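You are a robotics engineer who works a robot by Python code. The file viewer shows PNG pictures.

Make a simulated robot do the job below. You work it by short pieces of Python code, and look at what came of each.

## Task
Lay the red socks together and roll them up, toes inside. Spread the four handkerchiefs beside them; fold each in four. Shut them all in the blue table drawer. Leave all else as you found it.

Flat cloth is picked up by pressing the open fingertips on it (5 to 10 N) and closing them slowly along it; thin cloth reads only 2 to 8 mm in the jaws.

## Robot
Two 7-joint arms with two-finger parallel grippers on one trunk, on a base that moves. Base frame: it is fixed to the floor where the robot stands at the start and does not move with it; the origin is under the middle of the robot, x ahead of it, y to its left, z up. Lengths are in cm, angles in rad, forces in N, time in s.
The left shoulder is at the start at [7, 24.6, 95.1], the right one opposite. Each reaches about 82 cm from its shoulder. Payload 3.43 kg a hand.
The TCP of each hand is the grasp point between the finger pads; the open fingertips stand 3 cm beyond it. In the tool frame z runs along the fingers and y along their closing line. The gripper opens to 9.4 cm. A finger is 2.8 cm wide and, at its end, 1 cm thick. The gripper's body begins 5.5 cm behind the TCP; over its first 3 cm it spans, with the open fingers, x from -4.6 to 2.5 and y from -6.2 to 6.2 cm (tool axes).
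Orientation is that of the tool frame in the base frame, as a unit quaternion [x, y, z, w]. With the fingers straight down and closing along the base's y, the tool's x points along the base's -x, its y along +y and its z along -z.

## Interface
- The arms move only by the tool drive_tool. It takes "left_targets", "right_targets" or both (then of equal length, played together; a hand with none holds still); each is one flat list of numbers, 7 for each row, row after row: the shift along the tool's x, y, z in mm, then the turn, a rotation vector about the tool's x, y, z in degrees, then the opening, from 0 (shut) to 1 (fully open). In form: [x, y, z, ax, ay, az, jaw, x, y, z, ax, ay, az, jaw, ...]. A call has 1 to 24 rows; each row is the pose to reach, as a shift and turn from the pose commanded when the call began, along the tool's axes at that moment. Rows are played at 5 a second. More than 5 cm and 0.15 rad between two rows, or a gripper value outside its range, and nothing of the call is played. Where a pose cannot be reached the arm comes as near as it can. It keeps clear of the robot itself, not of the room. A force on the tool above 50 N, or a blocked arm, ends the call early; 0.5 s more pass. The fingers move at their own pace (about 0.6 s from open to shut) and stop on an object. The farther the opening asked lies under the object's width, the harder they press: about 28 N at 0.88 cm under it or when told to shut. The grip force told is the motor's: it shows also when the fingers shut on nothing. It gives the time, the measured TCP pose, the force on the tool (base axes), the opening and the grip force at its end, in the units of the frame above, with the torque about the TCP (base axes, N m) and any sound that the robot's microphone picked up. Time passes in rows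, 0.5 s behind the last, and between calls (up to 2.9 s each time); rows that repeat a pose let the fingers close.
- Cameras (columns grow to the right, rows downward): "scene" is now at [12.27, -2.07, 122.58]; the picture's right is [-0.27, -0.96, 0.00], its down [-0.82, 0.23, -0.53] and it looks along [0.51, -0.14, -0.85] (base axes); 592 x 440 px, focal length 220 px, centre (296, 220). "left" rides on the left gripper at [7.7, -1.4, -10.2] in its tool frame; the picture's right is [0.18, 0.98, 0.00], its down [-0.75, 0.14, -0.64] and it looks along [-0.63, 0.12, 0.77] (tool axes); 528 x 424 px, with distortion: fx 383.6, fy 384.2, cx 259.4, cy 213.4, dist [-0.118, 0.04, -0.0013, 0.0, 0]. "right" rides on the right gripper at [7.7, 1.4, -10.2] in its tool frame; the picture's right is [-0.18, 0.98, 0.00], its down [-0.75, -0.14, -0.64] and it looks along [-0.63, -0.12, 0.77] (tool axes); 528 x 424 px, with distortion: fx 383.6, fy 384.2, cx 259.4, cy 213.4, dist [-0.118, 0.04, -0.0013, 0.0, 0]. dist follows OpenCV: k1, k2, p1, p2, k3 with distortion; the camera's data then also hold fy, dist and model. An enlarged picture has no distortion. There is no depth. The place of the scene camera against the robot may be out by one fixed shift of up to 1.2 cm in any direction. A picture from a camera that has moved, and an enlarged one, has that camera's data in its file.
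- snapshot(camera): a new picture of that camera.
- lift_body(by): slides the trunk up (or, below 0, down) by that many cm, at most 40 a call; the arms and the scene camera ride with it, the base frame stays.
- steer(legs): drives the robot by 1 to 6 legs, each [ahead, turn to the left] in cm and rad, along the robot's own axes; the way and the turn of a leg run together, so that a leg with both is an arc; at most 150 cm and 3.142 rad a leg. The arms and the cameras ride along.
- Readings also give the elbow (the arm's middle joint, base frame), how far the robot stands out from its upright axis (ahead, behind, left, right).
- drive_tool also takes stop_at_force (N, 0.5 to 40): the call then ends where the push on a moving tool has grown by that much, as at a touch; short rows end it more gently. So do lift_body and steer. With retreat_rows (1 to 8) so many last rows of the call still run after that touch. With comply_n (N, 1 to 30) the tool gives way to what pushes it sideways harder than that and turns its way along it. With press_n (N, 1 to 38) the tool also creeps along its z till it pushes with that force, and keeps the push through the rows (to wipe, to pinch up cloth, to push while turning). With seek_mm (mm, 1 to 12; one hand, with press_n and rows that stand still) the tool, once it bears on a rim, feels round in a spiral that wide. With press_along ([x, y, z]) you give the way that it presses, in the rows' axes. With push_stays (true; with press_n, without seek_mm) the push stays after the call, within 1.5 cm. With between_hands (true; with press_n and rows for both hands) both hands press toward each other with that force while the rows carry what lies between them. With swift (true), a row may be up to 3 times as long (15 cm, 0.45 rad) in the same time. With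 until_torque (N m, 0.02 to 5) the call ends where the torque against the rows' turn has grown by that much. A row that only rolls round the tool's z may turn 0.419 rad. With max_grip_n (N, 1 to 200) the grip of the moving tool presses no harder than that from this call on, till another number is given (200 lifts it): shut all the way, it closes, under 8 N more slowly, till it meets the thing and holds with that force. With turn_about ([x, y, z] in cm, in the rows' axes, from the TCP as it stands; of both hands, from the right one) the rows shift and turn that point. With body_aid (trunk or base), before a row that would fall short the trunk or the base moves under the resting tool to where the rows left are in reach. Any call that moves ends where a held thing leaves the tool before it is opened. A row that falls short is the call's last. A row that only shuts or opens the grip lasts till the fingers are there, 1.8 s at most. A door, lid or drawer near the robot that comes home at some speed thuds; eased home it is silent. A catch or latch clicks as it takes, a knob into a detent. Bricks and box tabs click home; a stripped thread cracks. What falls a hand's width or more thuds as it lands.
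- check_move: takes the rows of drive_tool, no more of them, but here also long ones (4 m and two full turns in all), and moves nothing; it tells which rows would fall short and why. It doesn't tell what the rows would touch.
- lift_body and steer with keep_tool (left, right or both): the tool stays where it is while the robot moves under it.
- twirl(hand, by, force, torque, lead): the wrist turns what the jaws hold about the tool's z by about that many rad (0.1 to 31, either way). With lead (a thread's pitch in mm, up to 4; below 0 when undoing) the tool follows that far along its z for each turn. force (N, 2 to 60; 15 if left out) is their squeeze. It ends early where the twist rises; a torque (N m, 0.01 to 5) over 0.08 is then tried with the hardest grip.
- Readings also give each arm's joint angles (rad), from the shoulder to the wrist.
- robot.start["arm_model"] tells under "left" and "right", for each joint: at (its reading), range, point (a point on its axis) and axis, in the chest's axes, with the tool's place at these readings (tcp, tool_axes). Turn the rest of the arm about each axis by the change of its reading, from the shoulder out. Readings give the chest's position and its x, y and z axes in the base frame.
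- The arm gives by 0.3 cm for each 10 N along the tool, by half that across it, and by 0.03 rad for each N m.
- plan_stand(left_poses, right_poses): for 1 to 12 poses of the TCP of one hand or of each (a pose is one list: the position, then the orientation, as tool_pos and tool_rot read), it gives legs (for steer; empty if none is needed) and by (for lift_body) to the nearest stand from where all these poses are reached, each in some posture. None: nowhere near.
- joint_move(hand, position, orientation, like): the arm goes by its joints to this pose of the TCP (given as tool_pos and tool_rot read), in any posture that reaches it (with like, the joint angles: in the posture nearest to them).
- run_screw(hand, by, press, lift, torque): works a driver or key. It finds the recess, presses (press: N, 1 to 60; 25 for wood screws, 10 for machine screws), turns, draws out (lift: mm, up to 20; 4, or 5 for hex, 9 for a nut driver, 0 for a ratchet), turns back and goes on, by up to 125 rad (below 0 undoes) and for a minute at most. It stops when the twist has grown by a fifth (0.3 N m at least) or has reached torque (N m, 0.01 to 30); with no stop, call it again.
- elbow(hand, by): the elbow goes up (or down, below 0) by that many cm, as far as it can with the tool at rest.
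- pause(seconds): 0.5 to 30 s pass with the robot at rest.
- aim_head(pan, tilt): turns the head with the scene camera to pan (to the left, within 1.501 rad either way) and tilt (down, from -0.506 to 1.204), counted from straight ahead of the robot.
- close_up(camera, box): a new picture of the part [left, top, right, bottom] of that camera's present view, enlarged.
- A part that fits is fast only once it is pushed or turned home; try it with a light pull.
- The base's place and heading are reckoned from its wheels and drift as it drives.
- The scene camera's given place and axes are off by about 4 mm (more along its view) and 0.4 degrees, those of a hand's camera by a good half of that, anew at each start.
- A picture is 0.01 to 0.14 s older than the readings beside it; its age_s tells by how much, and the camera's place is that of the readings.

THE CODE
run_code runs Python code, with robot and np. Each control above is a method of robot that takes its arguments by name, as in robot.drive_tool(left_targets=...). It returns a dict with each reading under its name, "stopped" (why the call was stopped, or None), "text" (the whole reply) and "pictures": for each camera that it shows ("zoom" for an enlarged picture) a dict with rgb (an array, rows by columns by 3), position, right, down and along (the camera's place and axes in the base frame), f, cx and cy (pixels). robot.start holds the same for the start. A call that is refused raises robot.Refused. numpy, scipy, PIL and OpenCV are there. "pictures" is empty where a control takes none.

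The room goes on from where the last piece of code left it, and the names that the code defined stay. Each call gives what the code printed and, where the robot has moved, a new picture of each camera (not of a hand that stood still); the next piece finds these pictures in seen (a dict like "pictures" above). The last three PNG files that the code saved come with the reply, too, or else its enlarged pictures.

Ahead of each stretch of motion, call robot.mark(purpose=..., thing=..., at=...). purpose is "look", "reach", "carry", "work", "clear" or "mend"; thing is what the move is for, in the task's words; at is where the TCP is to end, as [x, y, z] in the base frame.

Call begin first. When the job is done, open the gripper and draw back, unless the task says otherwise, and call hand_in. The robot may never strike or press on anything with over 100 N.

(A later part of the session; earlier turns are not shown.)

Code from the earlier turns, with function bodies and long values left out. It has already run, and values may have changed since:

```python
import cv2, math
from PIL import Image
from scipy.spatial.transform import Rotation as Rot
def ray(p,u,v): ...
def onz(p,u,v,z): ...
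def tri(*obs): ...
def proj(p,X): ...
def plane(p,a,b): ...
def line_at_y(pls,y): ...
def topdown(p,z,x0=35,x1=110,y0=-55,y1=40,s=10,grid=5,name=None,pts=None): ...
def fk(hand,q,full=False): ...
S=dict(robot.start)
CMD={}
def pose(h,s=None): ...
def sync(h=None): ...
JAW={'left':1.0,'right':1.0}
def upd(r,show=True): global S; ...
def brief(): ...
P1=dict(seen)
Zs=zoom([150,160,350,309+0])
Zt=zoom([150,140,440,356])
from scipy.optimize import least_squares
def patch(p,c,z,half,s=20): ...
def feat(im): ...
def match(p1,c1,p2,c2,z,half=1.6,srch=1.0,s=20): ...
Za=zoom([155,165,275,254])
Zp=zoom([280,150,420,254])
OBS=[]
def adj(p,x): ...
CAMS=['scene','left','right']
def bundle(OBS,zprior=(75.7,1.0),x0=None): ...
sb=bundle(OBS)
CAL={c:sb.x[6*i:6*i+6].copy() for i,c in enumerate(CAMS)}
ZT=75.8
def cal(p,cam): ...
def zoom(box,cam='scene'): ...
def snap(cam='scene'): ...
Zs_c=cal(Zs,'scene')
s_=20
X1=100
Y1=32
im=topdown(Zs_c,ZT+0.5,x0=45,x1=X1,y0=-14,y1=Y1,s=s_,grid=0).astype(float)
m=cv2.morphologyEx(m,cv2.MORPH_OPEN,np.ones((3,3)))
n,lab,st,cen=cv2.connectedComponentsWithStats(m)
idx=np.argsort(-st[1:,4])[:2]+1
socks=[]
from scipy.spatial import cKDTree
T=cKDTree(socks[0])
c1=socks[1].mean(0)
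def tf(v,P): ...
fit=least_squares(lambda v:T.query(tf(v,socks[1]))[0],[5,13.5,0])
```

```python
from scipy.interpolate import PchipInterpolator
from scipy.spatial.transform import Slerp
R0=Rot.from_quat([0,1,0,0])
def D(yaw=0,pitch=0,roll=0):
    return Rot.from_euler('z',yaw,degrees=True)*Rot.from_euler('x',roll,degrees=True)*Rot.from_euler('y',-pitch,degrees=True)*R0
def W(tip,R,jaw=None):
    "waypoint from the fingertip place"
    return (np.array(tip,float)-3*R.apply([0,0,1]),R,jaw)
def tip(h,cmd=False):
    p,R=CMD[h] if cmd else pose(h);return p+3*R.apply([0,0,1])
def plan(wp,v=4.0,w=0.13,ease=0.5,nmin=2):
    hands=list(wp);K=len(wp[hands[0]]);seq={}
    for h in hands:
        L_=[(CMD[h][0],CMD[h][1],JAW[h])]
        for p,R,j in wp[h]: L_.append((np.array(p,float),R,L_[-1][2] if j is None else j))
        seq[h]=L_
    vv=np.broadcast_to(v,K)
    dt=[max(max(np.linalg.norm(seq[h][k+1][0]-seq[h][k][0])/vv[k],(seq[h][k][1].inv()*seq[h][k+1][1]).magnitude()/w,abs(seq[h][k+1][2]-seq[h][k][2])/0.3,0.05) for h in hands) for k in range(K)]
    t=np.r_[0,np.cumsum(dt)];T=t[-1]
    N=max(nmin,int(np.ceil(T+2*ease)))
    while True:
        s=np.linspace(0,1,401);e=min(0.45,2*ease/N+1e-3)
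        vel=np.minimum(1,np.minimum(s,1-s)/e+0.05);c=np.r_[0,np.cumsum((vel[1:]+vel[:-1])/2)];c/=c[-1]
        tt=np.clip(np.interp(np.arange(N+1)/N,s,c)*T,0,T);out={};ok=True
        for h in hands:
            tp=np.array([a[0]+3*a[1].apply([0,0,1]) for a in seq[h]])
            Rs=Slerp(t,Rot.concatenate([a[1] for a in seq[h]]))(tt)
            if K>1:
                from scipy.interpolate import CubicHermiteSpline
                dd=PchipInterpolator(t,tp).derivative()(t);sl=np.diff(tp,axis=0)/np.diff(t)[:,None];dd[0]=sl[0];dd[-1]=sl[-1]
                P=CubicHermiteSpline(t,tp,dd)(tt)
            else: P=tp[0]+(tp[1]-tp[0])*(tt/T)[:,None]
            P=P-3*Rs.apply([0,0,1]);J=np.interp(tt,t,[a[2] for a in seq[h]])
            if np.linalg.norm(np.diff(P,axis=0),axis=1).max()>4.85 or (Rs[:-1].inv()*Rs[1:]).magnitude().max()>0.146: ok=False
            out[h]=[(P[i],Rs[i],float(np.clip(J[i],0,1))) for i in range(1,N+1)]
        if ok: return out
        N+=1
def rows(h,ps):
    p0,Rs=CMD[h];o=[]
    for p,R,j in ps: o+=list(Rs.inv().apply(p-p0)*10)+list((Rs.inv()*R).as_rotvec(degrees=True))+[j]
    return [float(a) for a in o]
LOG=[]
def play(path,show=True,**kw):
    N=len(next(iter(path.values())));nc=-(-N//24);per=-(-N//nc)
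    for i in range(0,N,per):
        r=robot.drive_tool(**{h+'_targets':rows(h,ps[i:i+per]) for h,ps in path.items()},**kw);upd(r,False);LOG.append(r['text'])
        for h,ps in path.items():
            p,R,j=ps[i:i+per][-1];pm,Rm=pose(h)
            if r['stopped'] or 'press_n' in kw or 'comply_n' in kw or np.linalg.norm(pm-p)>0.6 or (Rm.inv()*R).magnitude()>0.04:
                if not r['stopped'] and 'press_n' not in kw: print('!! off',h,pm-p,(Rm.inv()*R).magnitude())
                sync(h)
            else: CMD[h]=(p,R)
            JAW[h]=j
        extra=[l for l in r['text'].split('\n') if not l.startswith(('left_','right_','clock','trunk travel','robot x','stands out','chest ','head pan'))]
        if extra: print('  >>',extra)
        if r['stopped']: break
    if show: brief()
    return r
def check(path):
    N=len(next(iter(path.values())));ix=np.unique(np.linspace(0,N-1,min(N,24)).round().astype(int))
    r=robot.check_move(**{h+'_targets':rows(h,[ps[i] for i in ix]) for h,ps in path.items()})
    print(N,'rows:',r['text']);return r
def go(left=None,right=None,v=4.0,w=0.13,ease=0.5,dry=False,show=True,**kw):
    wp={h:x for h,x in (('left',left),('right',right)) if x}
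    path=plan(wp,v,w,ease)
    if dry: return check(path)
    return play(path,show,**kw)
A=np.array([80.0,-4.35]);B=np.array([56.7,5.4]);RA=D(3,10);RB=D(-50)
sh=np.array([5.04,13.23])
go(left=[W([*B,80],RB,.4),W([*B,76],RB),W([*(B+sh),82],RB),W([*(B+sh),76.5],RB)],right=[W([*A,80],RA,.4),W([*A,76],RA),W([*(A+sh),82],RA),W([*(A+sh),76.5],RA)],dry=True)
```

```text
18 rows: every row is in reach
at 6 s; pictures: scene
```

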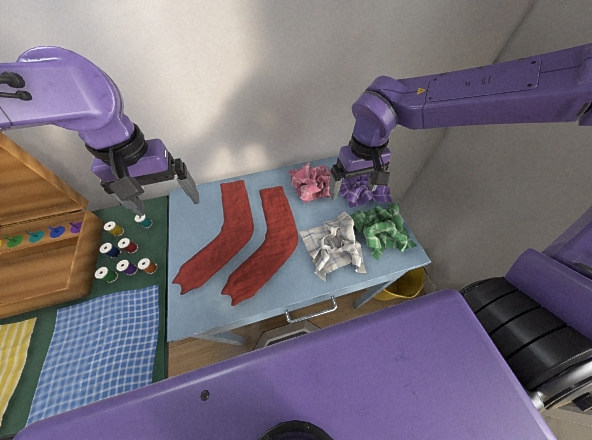

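```python
robot.mark(purpose='reach',thing='right red sock',at=[80,-4.3,79])
go(left=[W([B[0]+0.5,B[1]+0.7,83],RB,.42),W([*B,78.0],RB,.42)],right=[W([A[0]-1,A[1]-1.5,83],RA,.42),W([*A,78.0],RA,.42)],v=[4,2.5])
```

```text
>> ["left joints allow a turn about the tool's z of: [4.189, -2.967]", "right joints allow a turn about the tool's z of: [5.585, -0.698]"]
t 8.7 stopped: None
  left pos [56.64  5.41 80.97] z [ 0. -0. -1.] y [ 0.77  0.64 -0.  ] F [0.5 0.4 0.1] w 3.89 gf 0.1 q [ 2.14  0.27  0.81  2.23 -1.16 -0.93  0.94]
  right pos [79.51 -4.36 80.96] z [ 0.17  0.   -0.98] y [-0.05  1.   -0.  ] F [ 0.1  1.1 -0.9] w 3.89 gf 0.2 q [ 2.    0.2   0.75  1.58  1.63  0.98 -2.2 ]
at 9 s; pictures: scene, right, left
```

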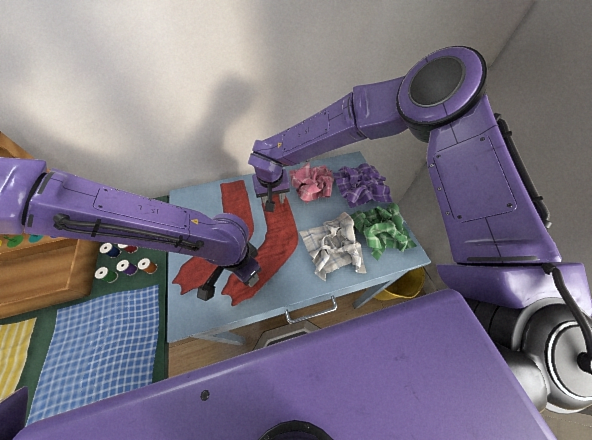

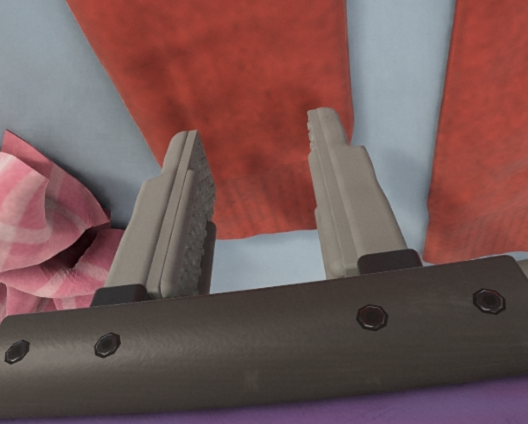

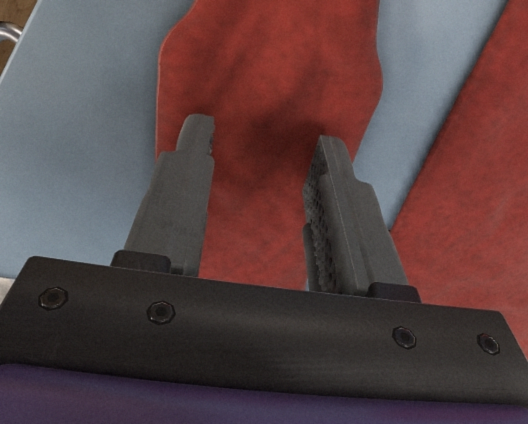

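```python
def still(h,js,dz=0):
    p,R=CMD[h];return [(p+np.array([0,0,dz]),R,j) for j in js]
def press(hands,n=7,dz=-1.0,k=6,show=True):
    path={}
    for h in hands:
        p,R=CMD[h];z=R.apply([0,0,1]);z=z/abs(z[2])
        path[h]=[(p+z*(-dz)*min(1,(i+1)/2),R,JAW[h]) for i in range(k)]
    return play(path,show,press_n=n)
def shut(hands,n=7,k=7,show=True,**kw):
    path={h:still(h,list(np.linspace(JAW[h],0,k+1)[1:])+[0]) for h in hands}
    return play(path,show,press_n=n,**kw)
press(['left','right'],7,-1.0,7)
print(tip('left'),tip('right'))
if min(S['left_force'][2],S['right_force'][2])>4:
    shut(['left','right'])
    print(tip('left'),tip('right'))
```

```text
>> ["left joints allow a turn about the tool's z of: [4.189, -2.793]", "right joints allow a turn about the tool's z of: [5.236, -0.698]"]
t 10.3 stopped: None
  left pos [56.64  5.44 79.18] z [ 0. -0. -1.] y [ 0.77  0.64 -0.  ] F [-0.4  1.8  7.1] w 3.89 gf 0.1 q [ 2.1   0.24  0.78  2.21 -1.22 -0.9   0.95]
  right pos [79.87 -4.29 79.3 ] z [ 0.18  0.01 -0.98] y [-0.05  1.   -0.  ] F [ 0.3 -0.9  8. ] w 3.89 gf 0.0 q [ 1.95  0.18  0.74  1.54  1.62  0.96 -2.19]
[56.65  5.43 76.18] [80.4  -4.27 76.35]
  >> ["left joints allow a turn about the tool's z of: [4.189, -2.793]", "right joints allow a turn about the tool's z of: [5.236, -0.698]"]
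t 18.2 stopped: None
  left pos [56.64  5.42 79.2 ] z [ 0.  0. -1.] y [0.77 0.64 0.  ] F [ 0.9 -0.6  4.9] w 0.37 gf 27.9 q [ 2.11  0.23  0.78  2.21 -1.21 -0.89  0.95]
  right pos [79.84 -4.33 79.31] z [ 0.18  0.01 -0.98] y [-0.05  1.   -0.  ] F [-0.4  0.1  8.3] w 0.59 gf 3.6 q [ 1.95  0.19  0.75  1.54  1.61  0.96 -2.18]
[56.65  5.42 76.2 ] [80.38 -4.3  76.36]
at 18 s; pictures: scene, right, left
```

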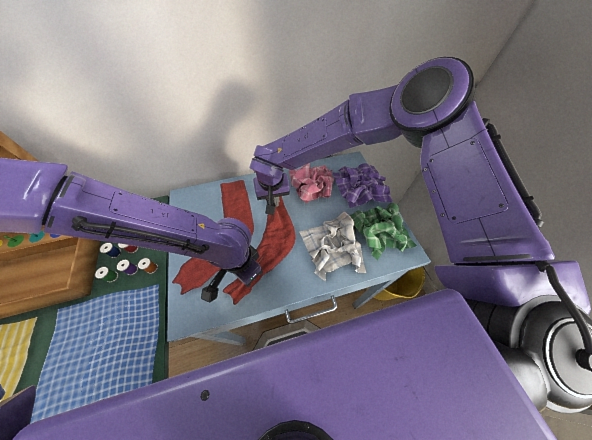

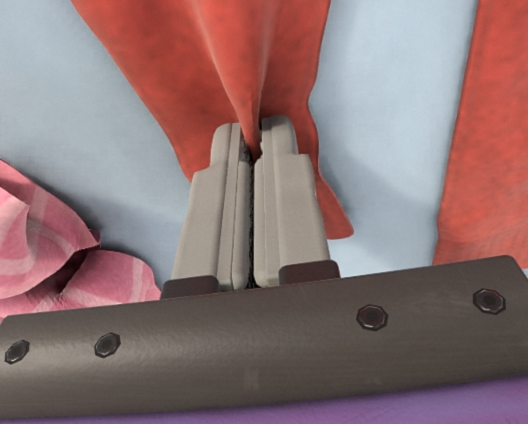

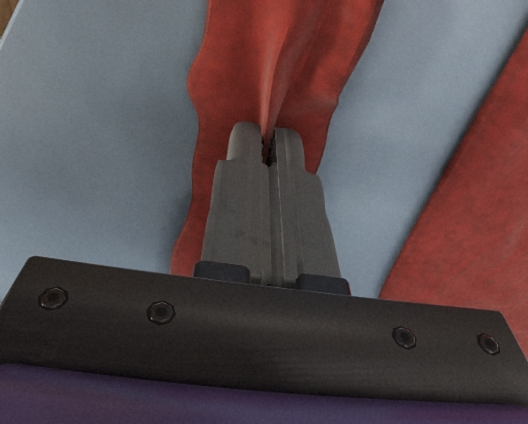

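```python
A=tip('right')[:2];B=tip('left')[:2];RA=CMD['right'][1];RB=CMD['left'][1]
robot.mark(purpose='carry',thing='right red sock',at=[*(A+sh),80])
go(left=[W([*B,77.2],RB,0),W([*(B+sh*0.1),80.5],RB,0),W([*(B+sh*0.45),82],RB,0)],right=[W([*A,77.3],RA,0),W([*(A+sh*0.1),80.5],RA,0),W([*(A+sh*0.45),82],RA,0)],v=[0.6,1.8,2])
z=zoom([150,150,330,320])
```

```text
>> ["left joints allow a turn about the tool's z of: [4.014, -3.665]", "right joints allow a turn about the tool's z of: [5.585, -0.524]"]
t 20.2 stopped: None
  left pos [58.96 11.4  84.75] z [ 0.  0. -1.] y [0.77 0.64 0.  ] F [ 0.5 -0.3  0.3] w 0.37 gf 28.2 q [ 2.27  0.5   0.74  2.27 -1.03 -1.03  0.7 ]
  right pos [82.17  1.62 84.64] z [ 0.18  0.01 -0.98] y [-0.05  1.   -0.  ] F [-0.5  0.7 -0.8] w 0.33 gf 28.4 q [ 1.95  0.06  0.85  1.32  1.7   1.15 -2.34]
at 20 s; pictures: scene, right, left, 028_zoom.png
```

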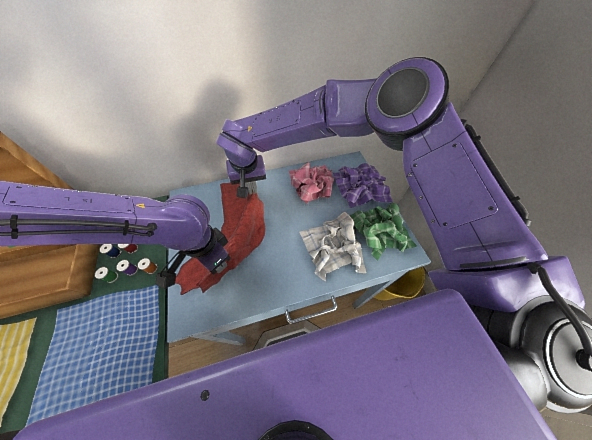

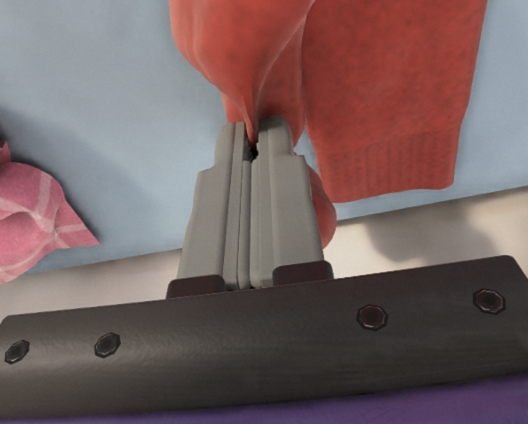

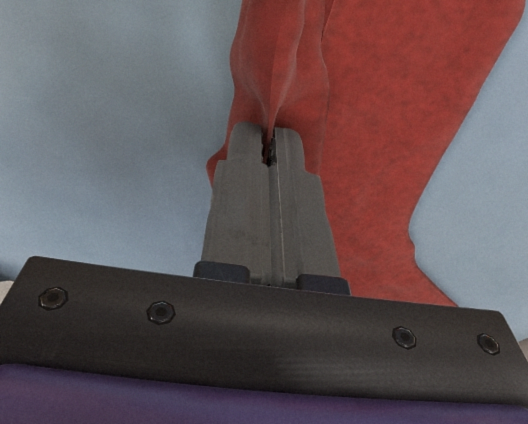

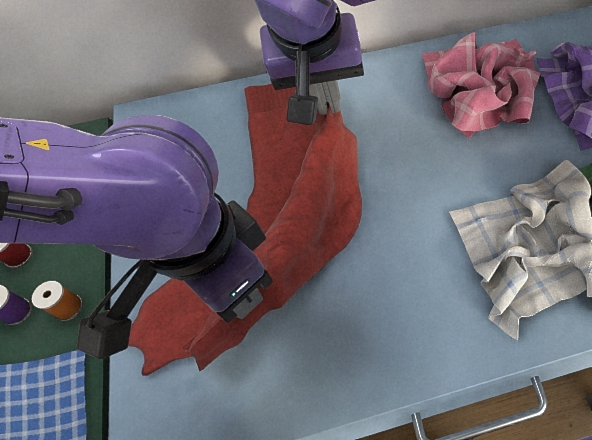

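```python
z2=zoom([200,165,290,290])
for zz in (76,78,80): print(zz,onz(z,361,215,zz),onz(z,200,369,zz))
print('flat heel would be at',np.array([67,-10])+sh*0.45,'toe corner',np.array([50,10])+sh*.45)
topdown(z,ZT+0.5,x0=43,x1=100,y0=-14,y1=40,s=16,name='top.png',pts=np.r_[socks[0][::25],(socks[1]+sh*.45)[::50]]);
Image.fromarray(z2['rgb']).resize((1184,880),Image.LANCZOS).save('z.png')
```

```text
76 [69.83 -0.26 76.  ] [54.71 17.73 76.  ]
78 [68.74 -0.4  78.  ] [54.12 17.   78.  ]
80 [67.65 -0.54 80.  ] [53.53 16.26 80.  ]
flat heel would be at [69.27 -4.05] toe corner [52.27 15.95]
at 20 s; pictures: top.png, z.png
```

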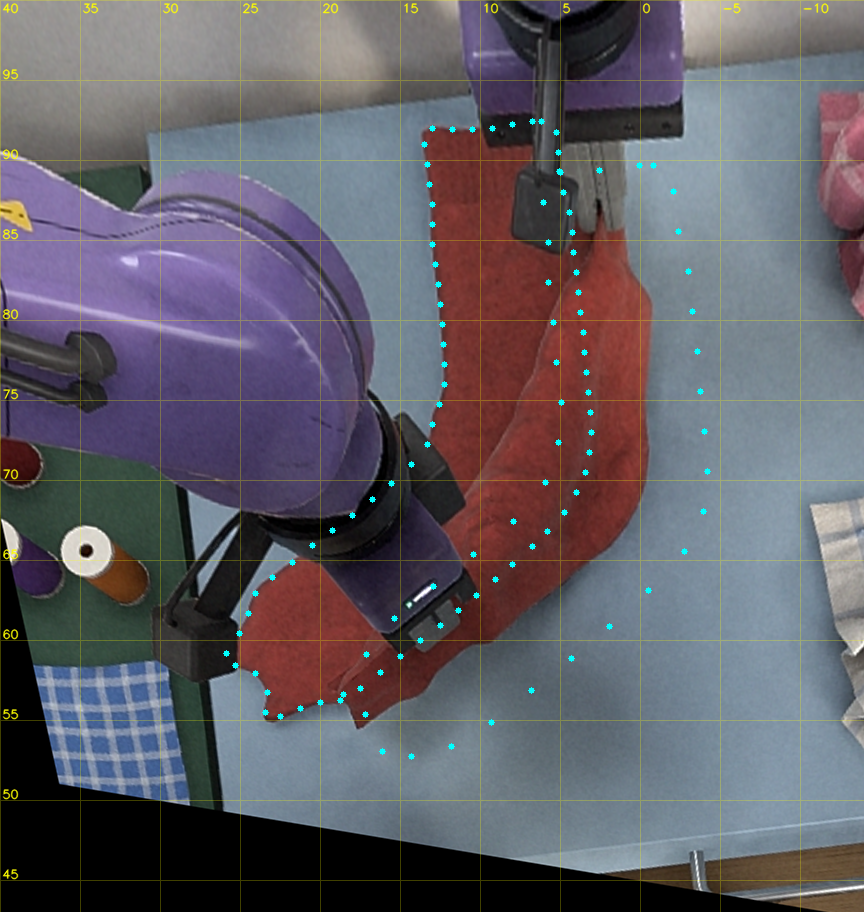

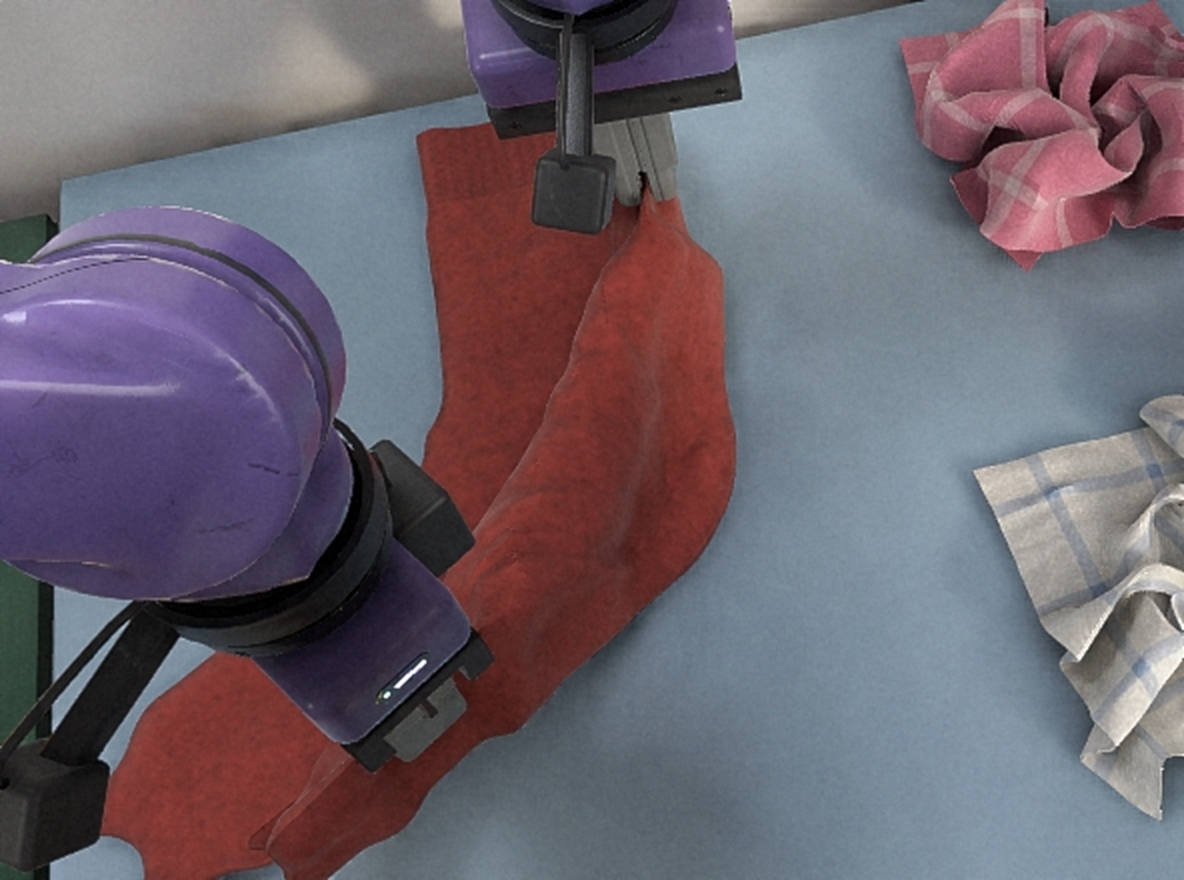

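```python
def both(fr,z,j=0): return W([*(B+sh*fr),z],RB,j),W([*(A+sh*fr),z+0.15],RA,j)
wl,wr=zip(*[both(.72,81.8),both(.94,79.5),both(1.0,77.6),both(1.0,76.65)])
go(left=list(wl),right=list(wr),v=[2,1.5,1.2,0.6])
robot.mark(purpose='clear',thing='right red sock',at=[*(A+sh),84])
wl,wr=zip(*[both(1,76.6,.2),both(1,76.65,.45),both(1,77.0,.52),both(1,81,.55)])
go(left=list(wl),right=list(wr),v=[0.03,0.03,0.5,2.5])
z=zoom([150,150,330,320])
```

```text
>> ["left joints allow a turn about the tool's z of: [3.665, -4.014]", "right joints allow a turn about the tool's z of: [5.585, -0.349]"]
t 22.7 stopped: None
  left pos [61.71 18.71 79.48] z [ 0.  0. -1.] y [0.77 0.64 0.  ] F [0.9 0.  2. ] w 0.37 gf 28.0 q [ 2.17  0.66  0.59  2.18 -1.21 -0.99  0.52]
  right pos [84.85  8.92 79.54] z [ 0.18  0.01 -0.98] y [-0.05  1.   -0.  ] F [-0.2  1.   3.7] w 0.33 gf 27.9 q [ 1.67 -0.24  0.85  0.77  1.71  1.24 -2.52]
  >> ["left joints allow a turn about the tool's z of: [3.665, -4.014]", "right joints allow a turn about the tool's z of: [5.585, -0.349]"]
t 26.6 stopped: None
  left pos [61.74 18.69 83.72] z [ 0.  0. -1.] y [0.77 0.64 0.  ] F [ 0.   0.6 -0.2] w 5.25 gf 0.0 q [ 2.28  0.71  0.61  2.22 -1.08 -1.09  0.49]
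  right pos [84.89  8.91 83.73] z [ 0.18  0.01 -0.98] y [-0.05  1.   -0.  ] F [-0.1  1.4 -0.9] w 5.18 gf 0.1 q [ 1.76 -0.21  0.89  0.84  1.71  1.3  -2.53]
at 27 s; pictures: scene, right, left, 033_zoom.png
```

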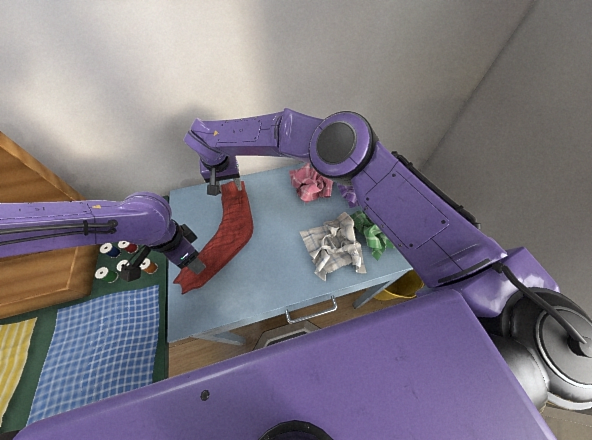

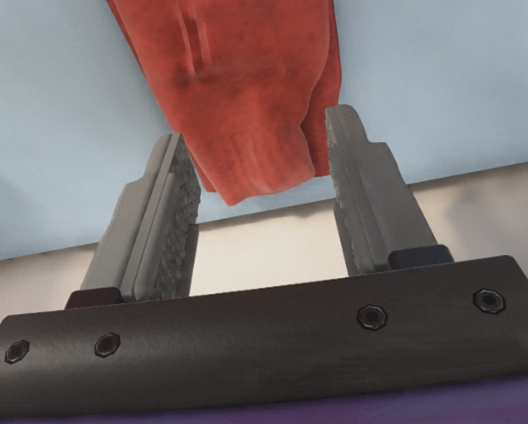

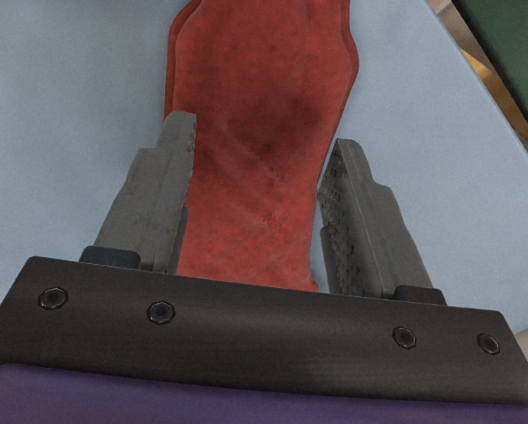

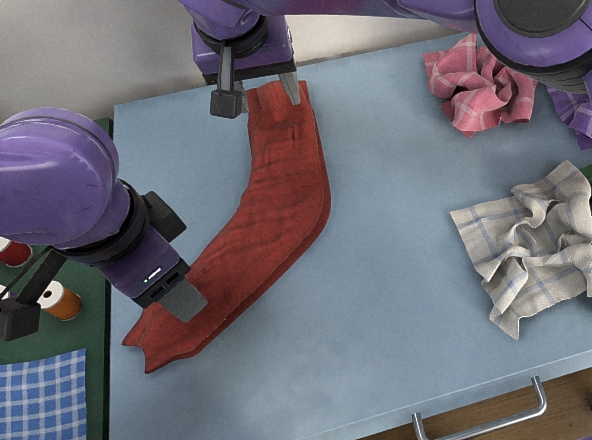

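```python
z3=zoom([160,235,250,302]);z4=zoom([200,170,290,237])
topdown(z,ZT+0.7,x0=43,x1=100,y0=-14,y1=40,s=16,name='top.png',pts=socks[0][::25]);
Image.fromarray(z3['rgb']).save('a.png');Image.fromarray(z4['rgb']).save('b.png')
```

```text
at 27 s; pictures: top.png, a.png, b.png
```

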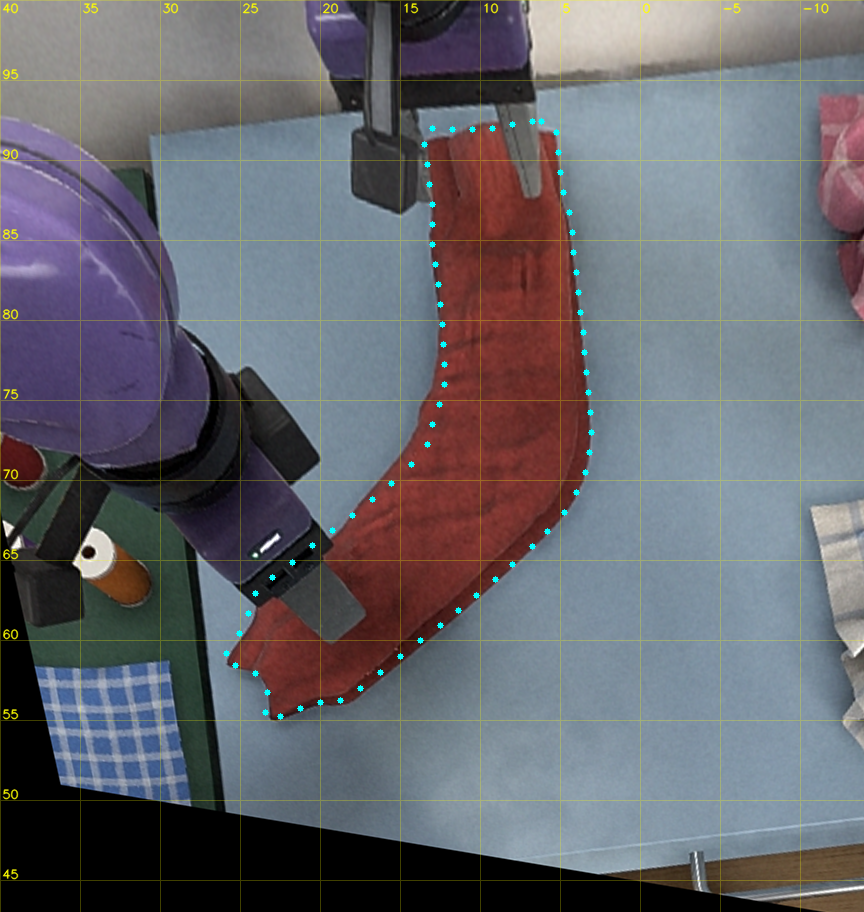

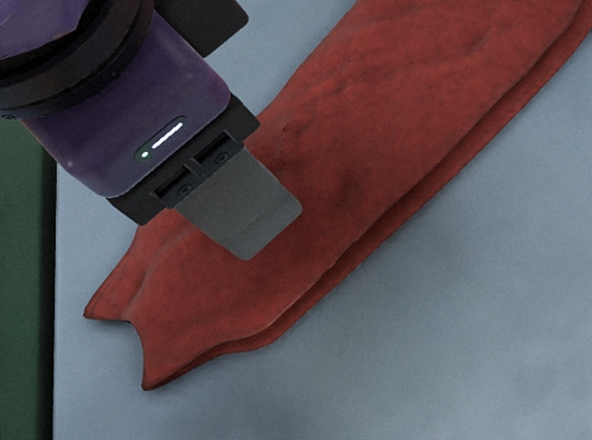

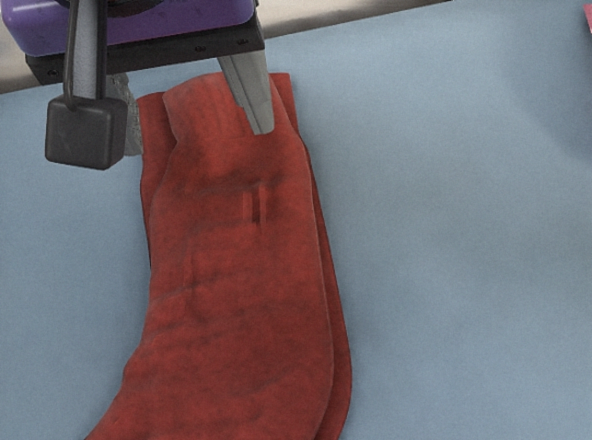

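```python
U=np.array([0.64,-0.768,0]);U/=np.linalg.norm(U);YAW=np.degrees(np.arctan2(U[1],U[0]))+90;print(YAW)
print('horns',onz(z3,88,314,76.5),onz(z3,146,388,76.5),'notch',onz(z3,137,338,76.8))
N0=np.array([57.7,23.5,0.])
def FW(s,z,th,w,which,base=None,u=None):
    "waypoint by the inner tip edge of the front (+1) or rear (-1) finger, or the middle (0); th>0: hand leans forward"
    base=N0 if base is None else base;u=U if u is None else u
    R=D(np.degrees(np.arctan2(u[1],u[0]))+90,0,th);yf=-R.apply([0,1,0])
    P=base+u*s+np.array([0,0,z])
    return W(P-which*yf*w/2,R,w/9.4)
stroke=[FW(4.5,79,-6,5.6,1),FW(4.5,76.5,-6,5.6,1),FW(4.5,76.5,-14,0,1),FW(6,80.5,20,0,0),FW(9.5,79.3,60,0,0)]
park=[W([82,4,87],D(10,10),.5),W([70,-16,92],D(15,5),.5)]
go(left=stroke,right=[park[0]]+[park[1]]*4,dry=True)
robot.mark(purpose='reach',thing='toes of the red socks',at=[58.8,22.2,81.5])
go(left=[W([60.3,20.4,80.7],D(-5,0,-3),.58),FW(4.5,78.8,-6,5.6,1)],right=park)
```

```text
39.80557109226519
horns [58.5 25.6 76.5] [55.06 22.95 76.5 ] notch [57.06 23.37 76.8 ]
36 rows: every row is in reach
  >> ["left joints allow a turn about the tool's z of: [5.061, -3.316]", "right joints allow a turn about the tool's z of: [6.109, -0.349]"]
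t 30.0 stopped: None
  left pos [58.65 22.44 81.21] z [ 0.06 -0.08 -1.  ] y [-0.64  0.76 -0.1 ] F [ 0.3 -0.4  0.1] w 5.55 gf 0.0 q [ 2.5   0.61  0.22  2.35 -1.22 -0.62  1.87]
  right pos [ 69.84 -16.1   94.66] z [ 0.08  0.03 -1.  ] y [-0.26  0.97  0.01] F [ 0.2  1.  -0.8] w 4.88 gf 0.1 q [ 2.48  0.75  0.73  2.14  1.63  1.3  -2.62]
at 30 s; pictures: scene, right, left
```

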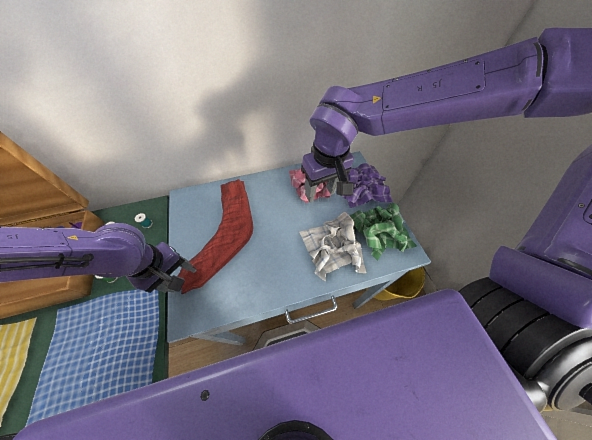

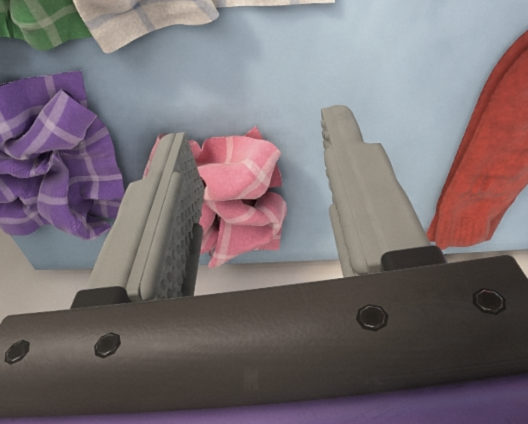

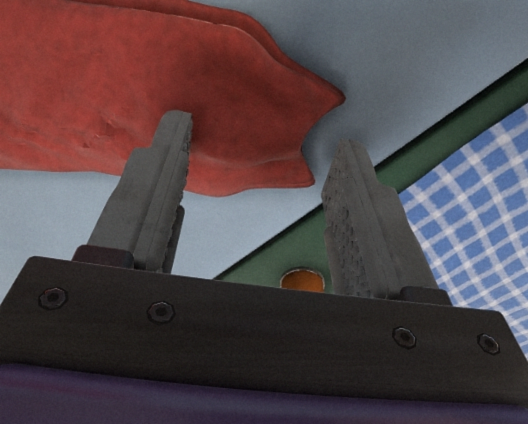

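```python
def cs(cam): return cal(seen[cam],cam)
def draw(p,pts=(),polys=(),name='ov.png',k=2):
    im=cv2.resize(np.ascontiguousarray(p['rgb']),None,fx=k,fy=k,interpolation=cv2.INTER_CUBIC)
    for i,q in enumerate(pts):
        u,v=(proj(p,q)+0.5)*k-0.5;cv2.circle(im,(int(u),int(v)),4,(0,255,255),1,cv2.LINE_AA);cv2.putText(im,str(i),(int(u)+5,int(v)-5),cv2.FONT_HERSHEY_SIMPLEX,0.45,(0,255,255),1,cv2.LINE_AA)
    for pl in polys:
        uv=((proj(p,np.array(pl))+0.5)*k-0.5).astype(np.int32);cv2.polylines(im,[uv],True,(255,255,0),1,cv2.LINE_AA)
    Image.fromarray(im).save(name)
def pads(wp,hw=1.15):
    p,R,j=wp;o=[]
    for sg in (1,-1):
        y0=sg*j*4.7;y1=y0+sg*1.0
        o.append([p+R.apply(q) for q in ([hw,y0,3],[hw,y1,3],[-hw,y1,3],[-hw,y0,3])])
    return o
Lc=cs('left');HK=[('right',cs('right')),('right',cal(P1['right'],'right'))]
print(tri((Lc,345,99),(z3,146,389)),tri((Lc,314,183),(z3,85,317)),tri((Lc,301,145),(z3,139,338)))
p,R=pose('left')
draw(Lc,polys=pads(FW(4.5,76.5,-6,5.6,1))+pads((p,R,5.55/9.4)))
```

```text
(array([55.44, 23.6 , 75.1 ]), [0.0, 0.0]) (array([58.62, 25.91, 76.11]), [0.08, 0.08]) (array([62.1 , 29.83, 62.62]), [0.28, 0.28])
at 30 s; pictures: ov.png
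```

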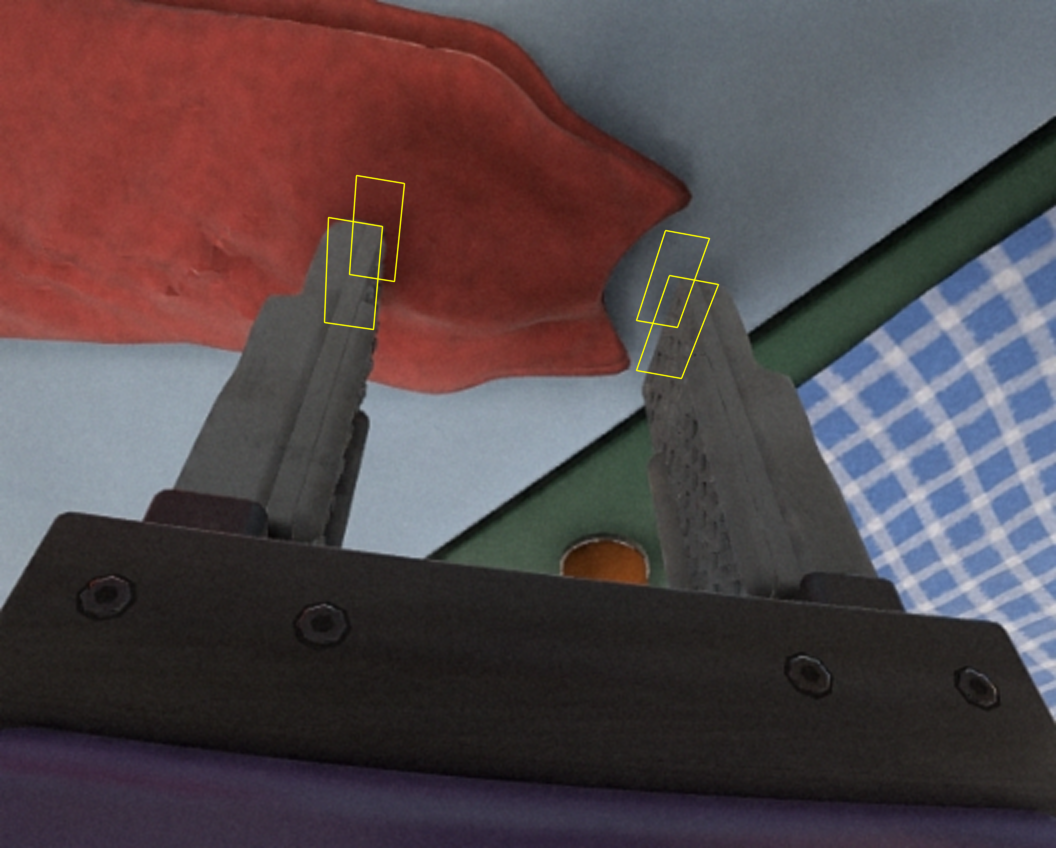

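```python
print(S['clock'])
robot.mark(purpose='reach',thing='toes of the red socks',at=[60.3,20.3,79.5])
N0=np.array([57.55,23.4,0.])
path={'left':[FW(4.5,zz,-6,5.6,1) for zz in (78.0,77.3,76.9,76.9,76.9)]}
play(path,press_n=7)
p,R=pose('left');zf=(tip('left')-R.apply([0,1,0])*2.8);zr=(tip('left')+R.apply([0,1,0])*2.8);print('front',zf,'rear',zr,S['left_wrist_torque'])
z0=zf[2]
ws=np.linspace(5.6,1.2,9)[1:]
path={'left':[FW(4.5,z0,-6-8*(5.6-w)/4.4,w,1) for w in ws]}
q=FW(4.3,z0,-14,1.0,1);path['left']+=[(q[0],q[1],0.0)]*2
play(path,press_n=7,max_grip_n=15)
```

```text
30.0
  >> ["left joints allow a turn about the tool's z of: [5.061, -3.491]"]
t 31.4 stopped: None
  left pos [58.56 22.33 79.29] z [ 0.06 -0.07 -1.  ] y [-0.64  0.76 -0.09] F [0.7 0.7 8.6] w 5.55 gf 0.1 q [ 2.43  0.56  0.22  2.33 -1.29 -0.56  1.92]
  right pos [ 69.76 -16.08  94.66] z [ 0.08  0.02 -1.  ] y [-0.26  0.97  0.  ] F [ 0.1  0.8 -0.5] w 4.88 gf 0.1 q [ 2.48  0.74  0.73  2.13  1.63  1.31 -2.62]
front [60.52 19.98 76.56] rear [56.95 24.26 76.05] [0.18, 0.19, -0.02]
  >> ["left joints allow a turn about the tool's z of: [4.887, -5.411]"]
t 33.9 stopped: None
  left pos [59.5  20.99 79.2 ] z [ 0.16 -0.2  -0.97] y [-0.62  0.74 -0.25] F [-1.1  0.   3.5] w 0.59 gf 21.4 q [ 2.44  0.61  0.18  2.35 -1.54 -0.38  2.  ]
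  right pos [ 69.8  -16.07  94.66] z [ 0.08  0.02 -1.  ] y [-0.26  0.97  0.  ] F [ 0.3  1.  -0.3] w 4.88 gf 0.1 q [ 2.48  0.74  0.73  2.13  1.63  1.31 -2.62]
at 34 s; pictures: scene, left
```

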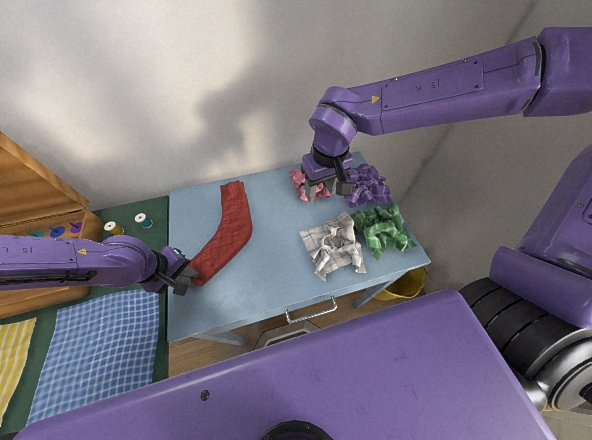

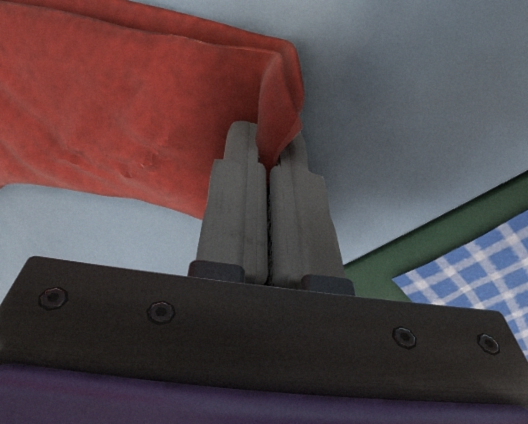

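```python
a=zoom([200,20,380,200],'left');b=zoom([165,250,235,302])
```

```text
at 34 s; pictures: 043_zoom.png, 044_zoom.png
```

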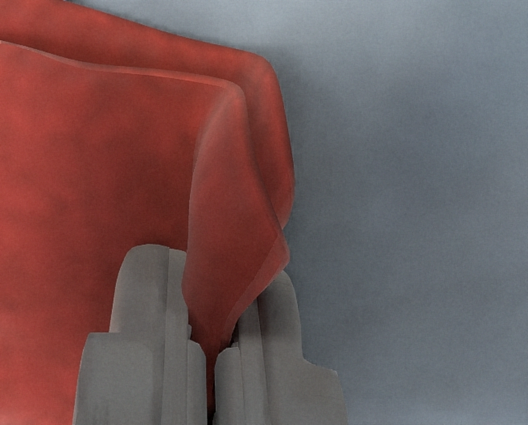

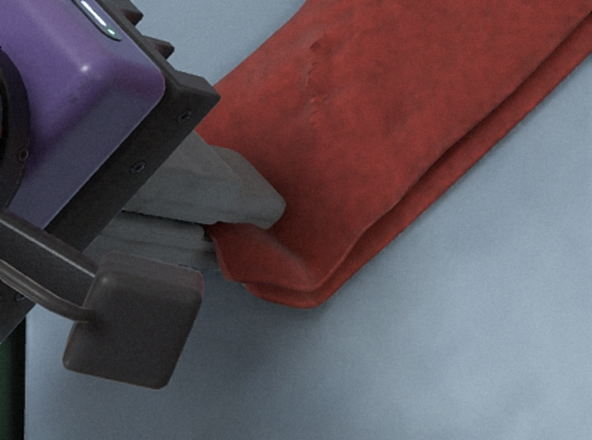

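```python
def FJ(s,z,th,w,which,j,**k):
    q=FW(s,z,th,w,which,**k);return (q[0],q[1],j)
robot.mark(purpose='work',thing='red socks',at=[64.5,14,80.8])
go(left=[FJ(5.0,78.3,10,.6,0,0),FJ(7.2,79.6,38,.6,0,0),FJ(9.8,79.2,62,.6,0,0)],v=1.5,w=0.125)
b=zoom([165,230,255,297])
```

```text
>> ["left joints allow a turn about the tool's z of: [5.934, -0.349]"]
t 36.8 stopped: None
  left pos [65.55 13.8  80.45] z [-0.57  0.68 -0.47] y [-0.3   0.36  0.88] F [2.3 3.8 0. ] w 0.59 gf 14.0 q [ 1.83 -0.31  0.4   1.19  0.12 -2.22  2.23]
  right pos [ 69.82 -16.07  94.66] z [ 0.08  0.02 -1.  ] y [-0.26  0.97  0.  ] F [ 0.2  0.9 -0.5] w 4.88 gf 0.1 q [ 2.48  0.74  0.73  2.13  1.63  1.31 -2.62]
at 37 s; pictures: scene, left, 046_zoom.png
```

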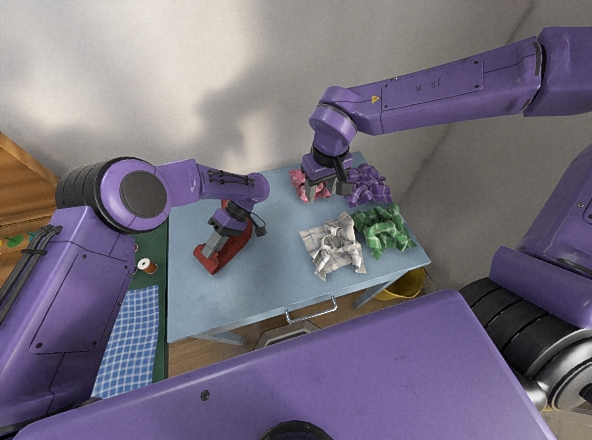

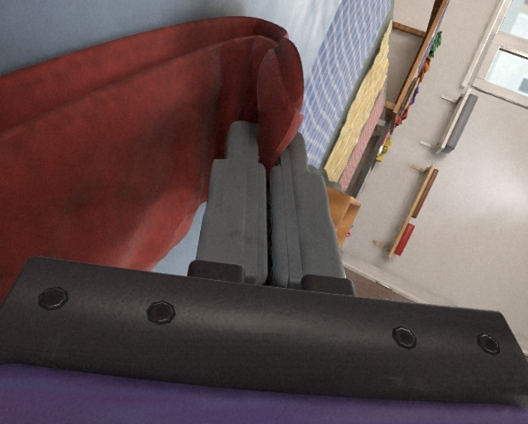

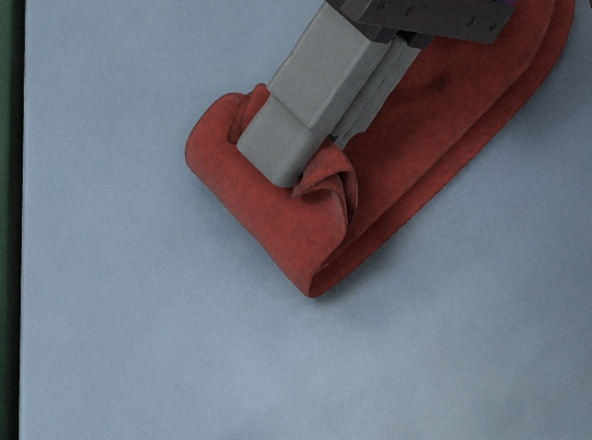

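```python
robot.mark(purpose='clear',thing='red socks',at=[66.5,12.5,81.5])
go(left=[FW(10.2,78.6,60,3.0,1)],v=0.5)
b=zoom([165,230,255,297])
```

```text
>> ["left joints allow a turn about the tool's z of: [5.934, -0.698]"]
t 37.9 stopped: None
  left pos [65.31 14.09 81.26] z [-0.56  0.67 -0.49] y [-0.32  0.38  0.87] F [ 2.6  3.2 -0.5] w 3.0 gf 0.0 q [ 1.85 -0.24  0.48  1.25  0.05 -2.21  2.27]
  right pos [ 69.82 -16.08  94.65] z [ 0.08  0.02 -1.  ] y [-0.26  0.97  0.  ] F [ 0.   1.1 -0.8] w 4.88 gf 0.0 q [ 2.48  0.74  0.73  2.13  1.63  1.31 -2.62]
at 38 s; pictures: scene, left, 049_zoom.png
```

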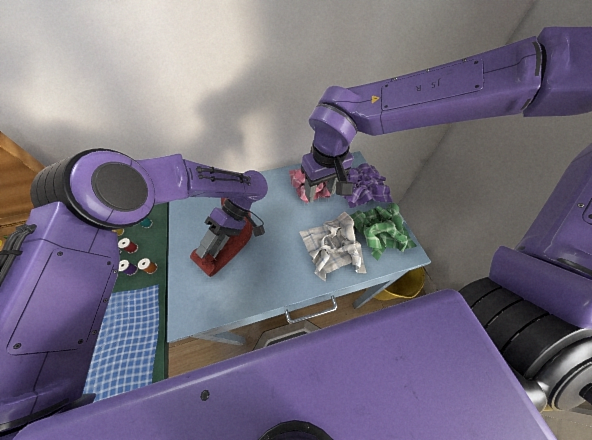

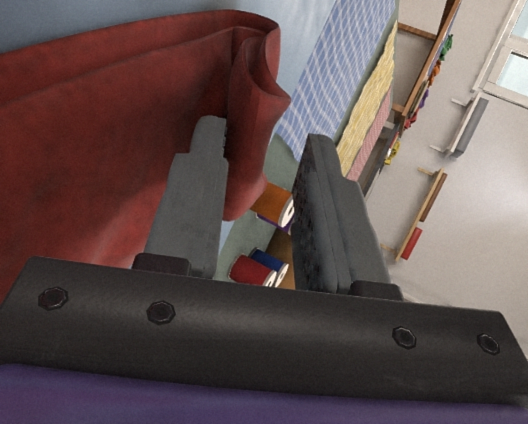

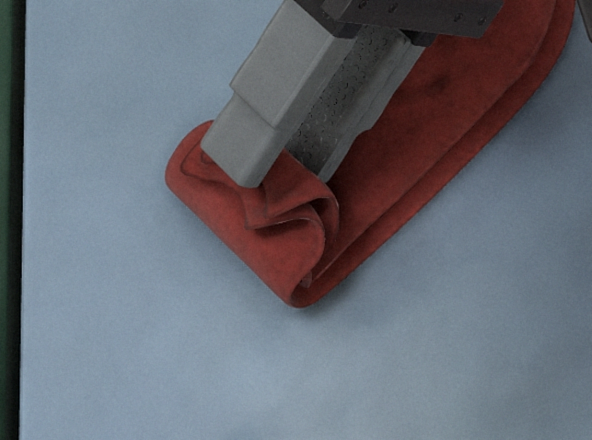

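```python
robot.mark(purpose='reach',thing='sock roll',at=[63,17,84])
go(left=[FW(13.8,78.7,56,3.2,1),FW(15.2,80.5,32,5.0,1),FW(14,81.5,-5,7.5,1)],v=[1.2,2,2])
b=zoom([165,230,255,297])
```

```text
>> ["left joints allow a turn about the tool's z of: [5.236, -2.443]"]
t 41.5 stopped: None
  left pos [63.98 15.77 84.  ] z [ 0.05 -0.06 -1.  ] y [-0.63  0.77 -0.08] F [ 0.2 -0.5  0. ] w 7.58 gf 0.1 q [ 2.21  0.68  0.71  2.17 -1.1  -1.04  2.08]
  right pos [ 69.82 -16.04  94.66] z [ 0.08  0.02 -1.  ] y [-0.26  0.97  0.  ] F [-0.1  1.  -0.4] w 4.88 gf 0.1 q [ 2.48  0.74  0.73  2.13  1.63  1.31 -2.62]
at 41 s; pictures: scene, left, 052_zoom.png
```

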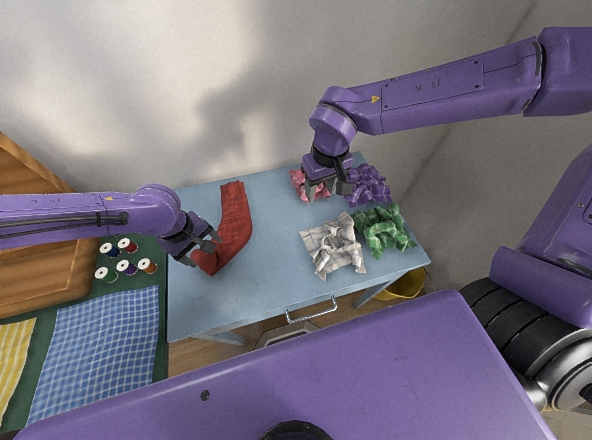

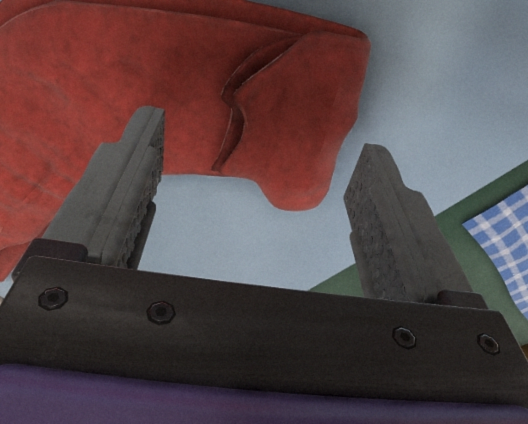

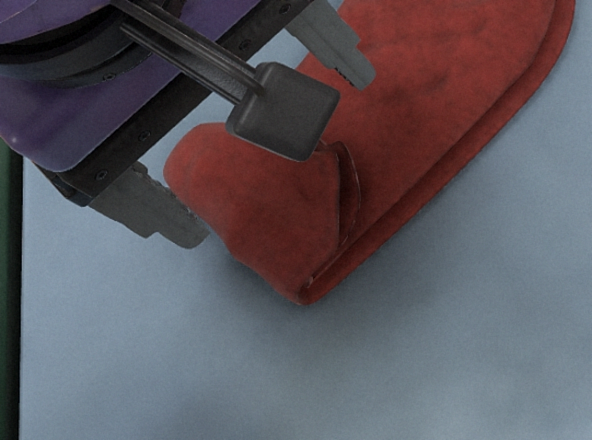

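```python
Lc=cs('left')
Vv=np.array([-U[1],U[0],0])
def sv(P): return np.array([(P-N0)@U,(P-N0)@Vv,P[2]])
for n,q,zz in [('rear near',(369,38),76.6),('rear mid',(356,118),77),('rear far',(318,205),77),('notch low',(222,95),77),('notch top',(234,92),77.6),('horn far',(213,170),77),('tail near',(150,0),76),('tail far',(180,174),76.3)]:
    print(n,sv(onz(Lc,*q,zz)))
print(sv(tri((Lc,369,36),(b,306,304))[0]),sv(tri((Lc,221,93),(b,345,143))[0]))
topdown(Lc,77,x0=52,x1=78,y0=2,y1=30,s=30,name='topL.png');
a=zoom([180,0,400,220],'left');Image.fromarray(a['rgb']).save('a.png')
```

```text
rear near [ 6.46 -4.07 76.6 ]
rear mid [ 5.91 -0.5  77.  ]
rear far [ 6.23  4.99 77.  ]
notch low [12.38 -0.22 77.  ]
notch top [11.79 -0.74 77.6 ]
horn far [12.33  4.07 77.  ]
tail near [16.26 -3.57 76.  ]
tail far [14.25  5.26 76.3 ]
[ 6.66 -4.27 76.71] [12.28 -0.98 78.6 ]
at 41 s; pictures: topL.png, a.png
```

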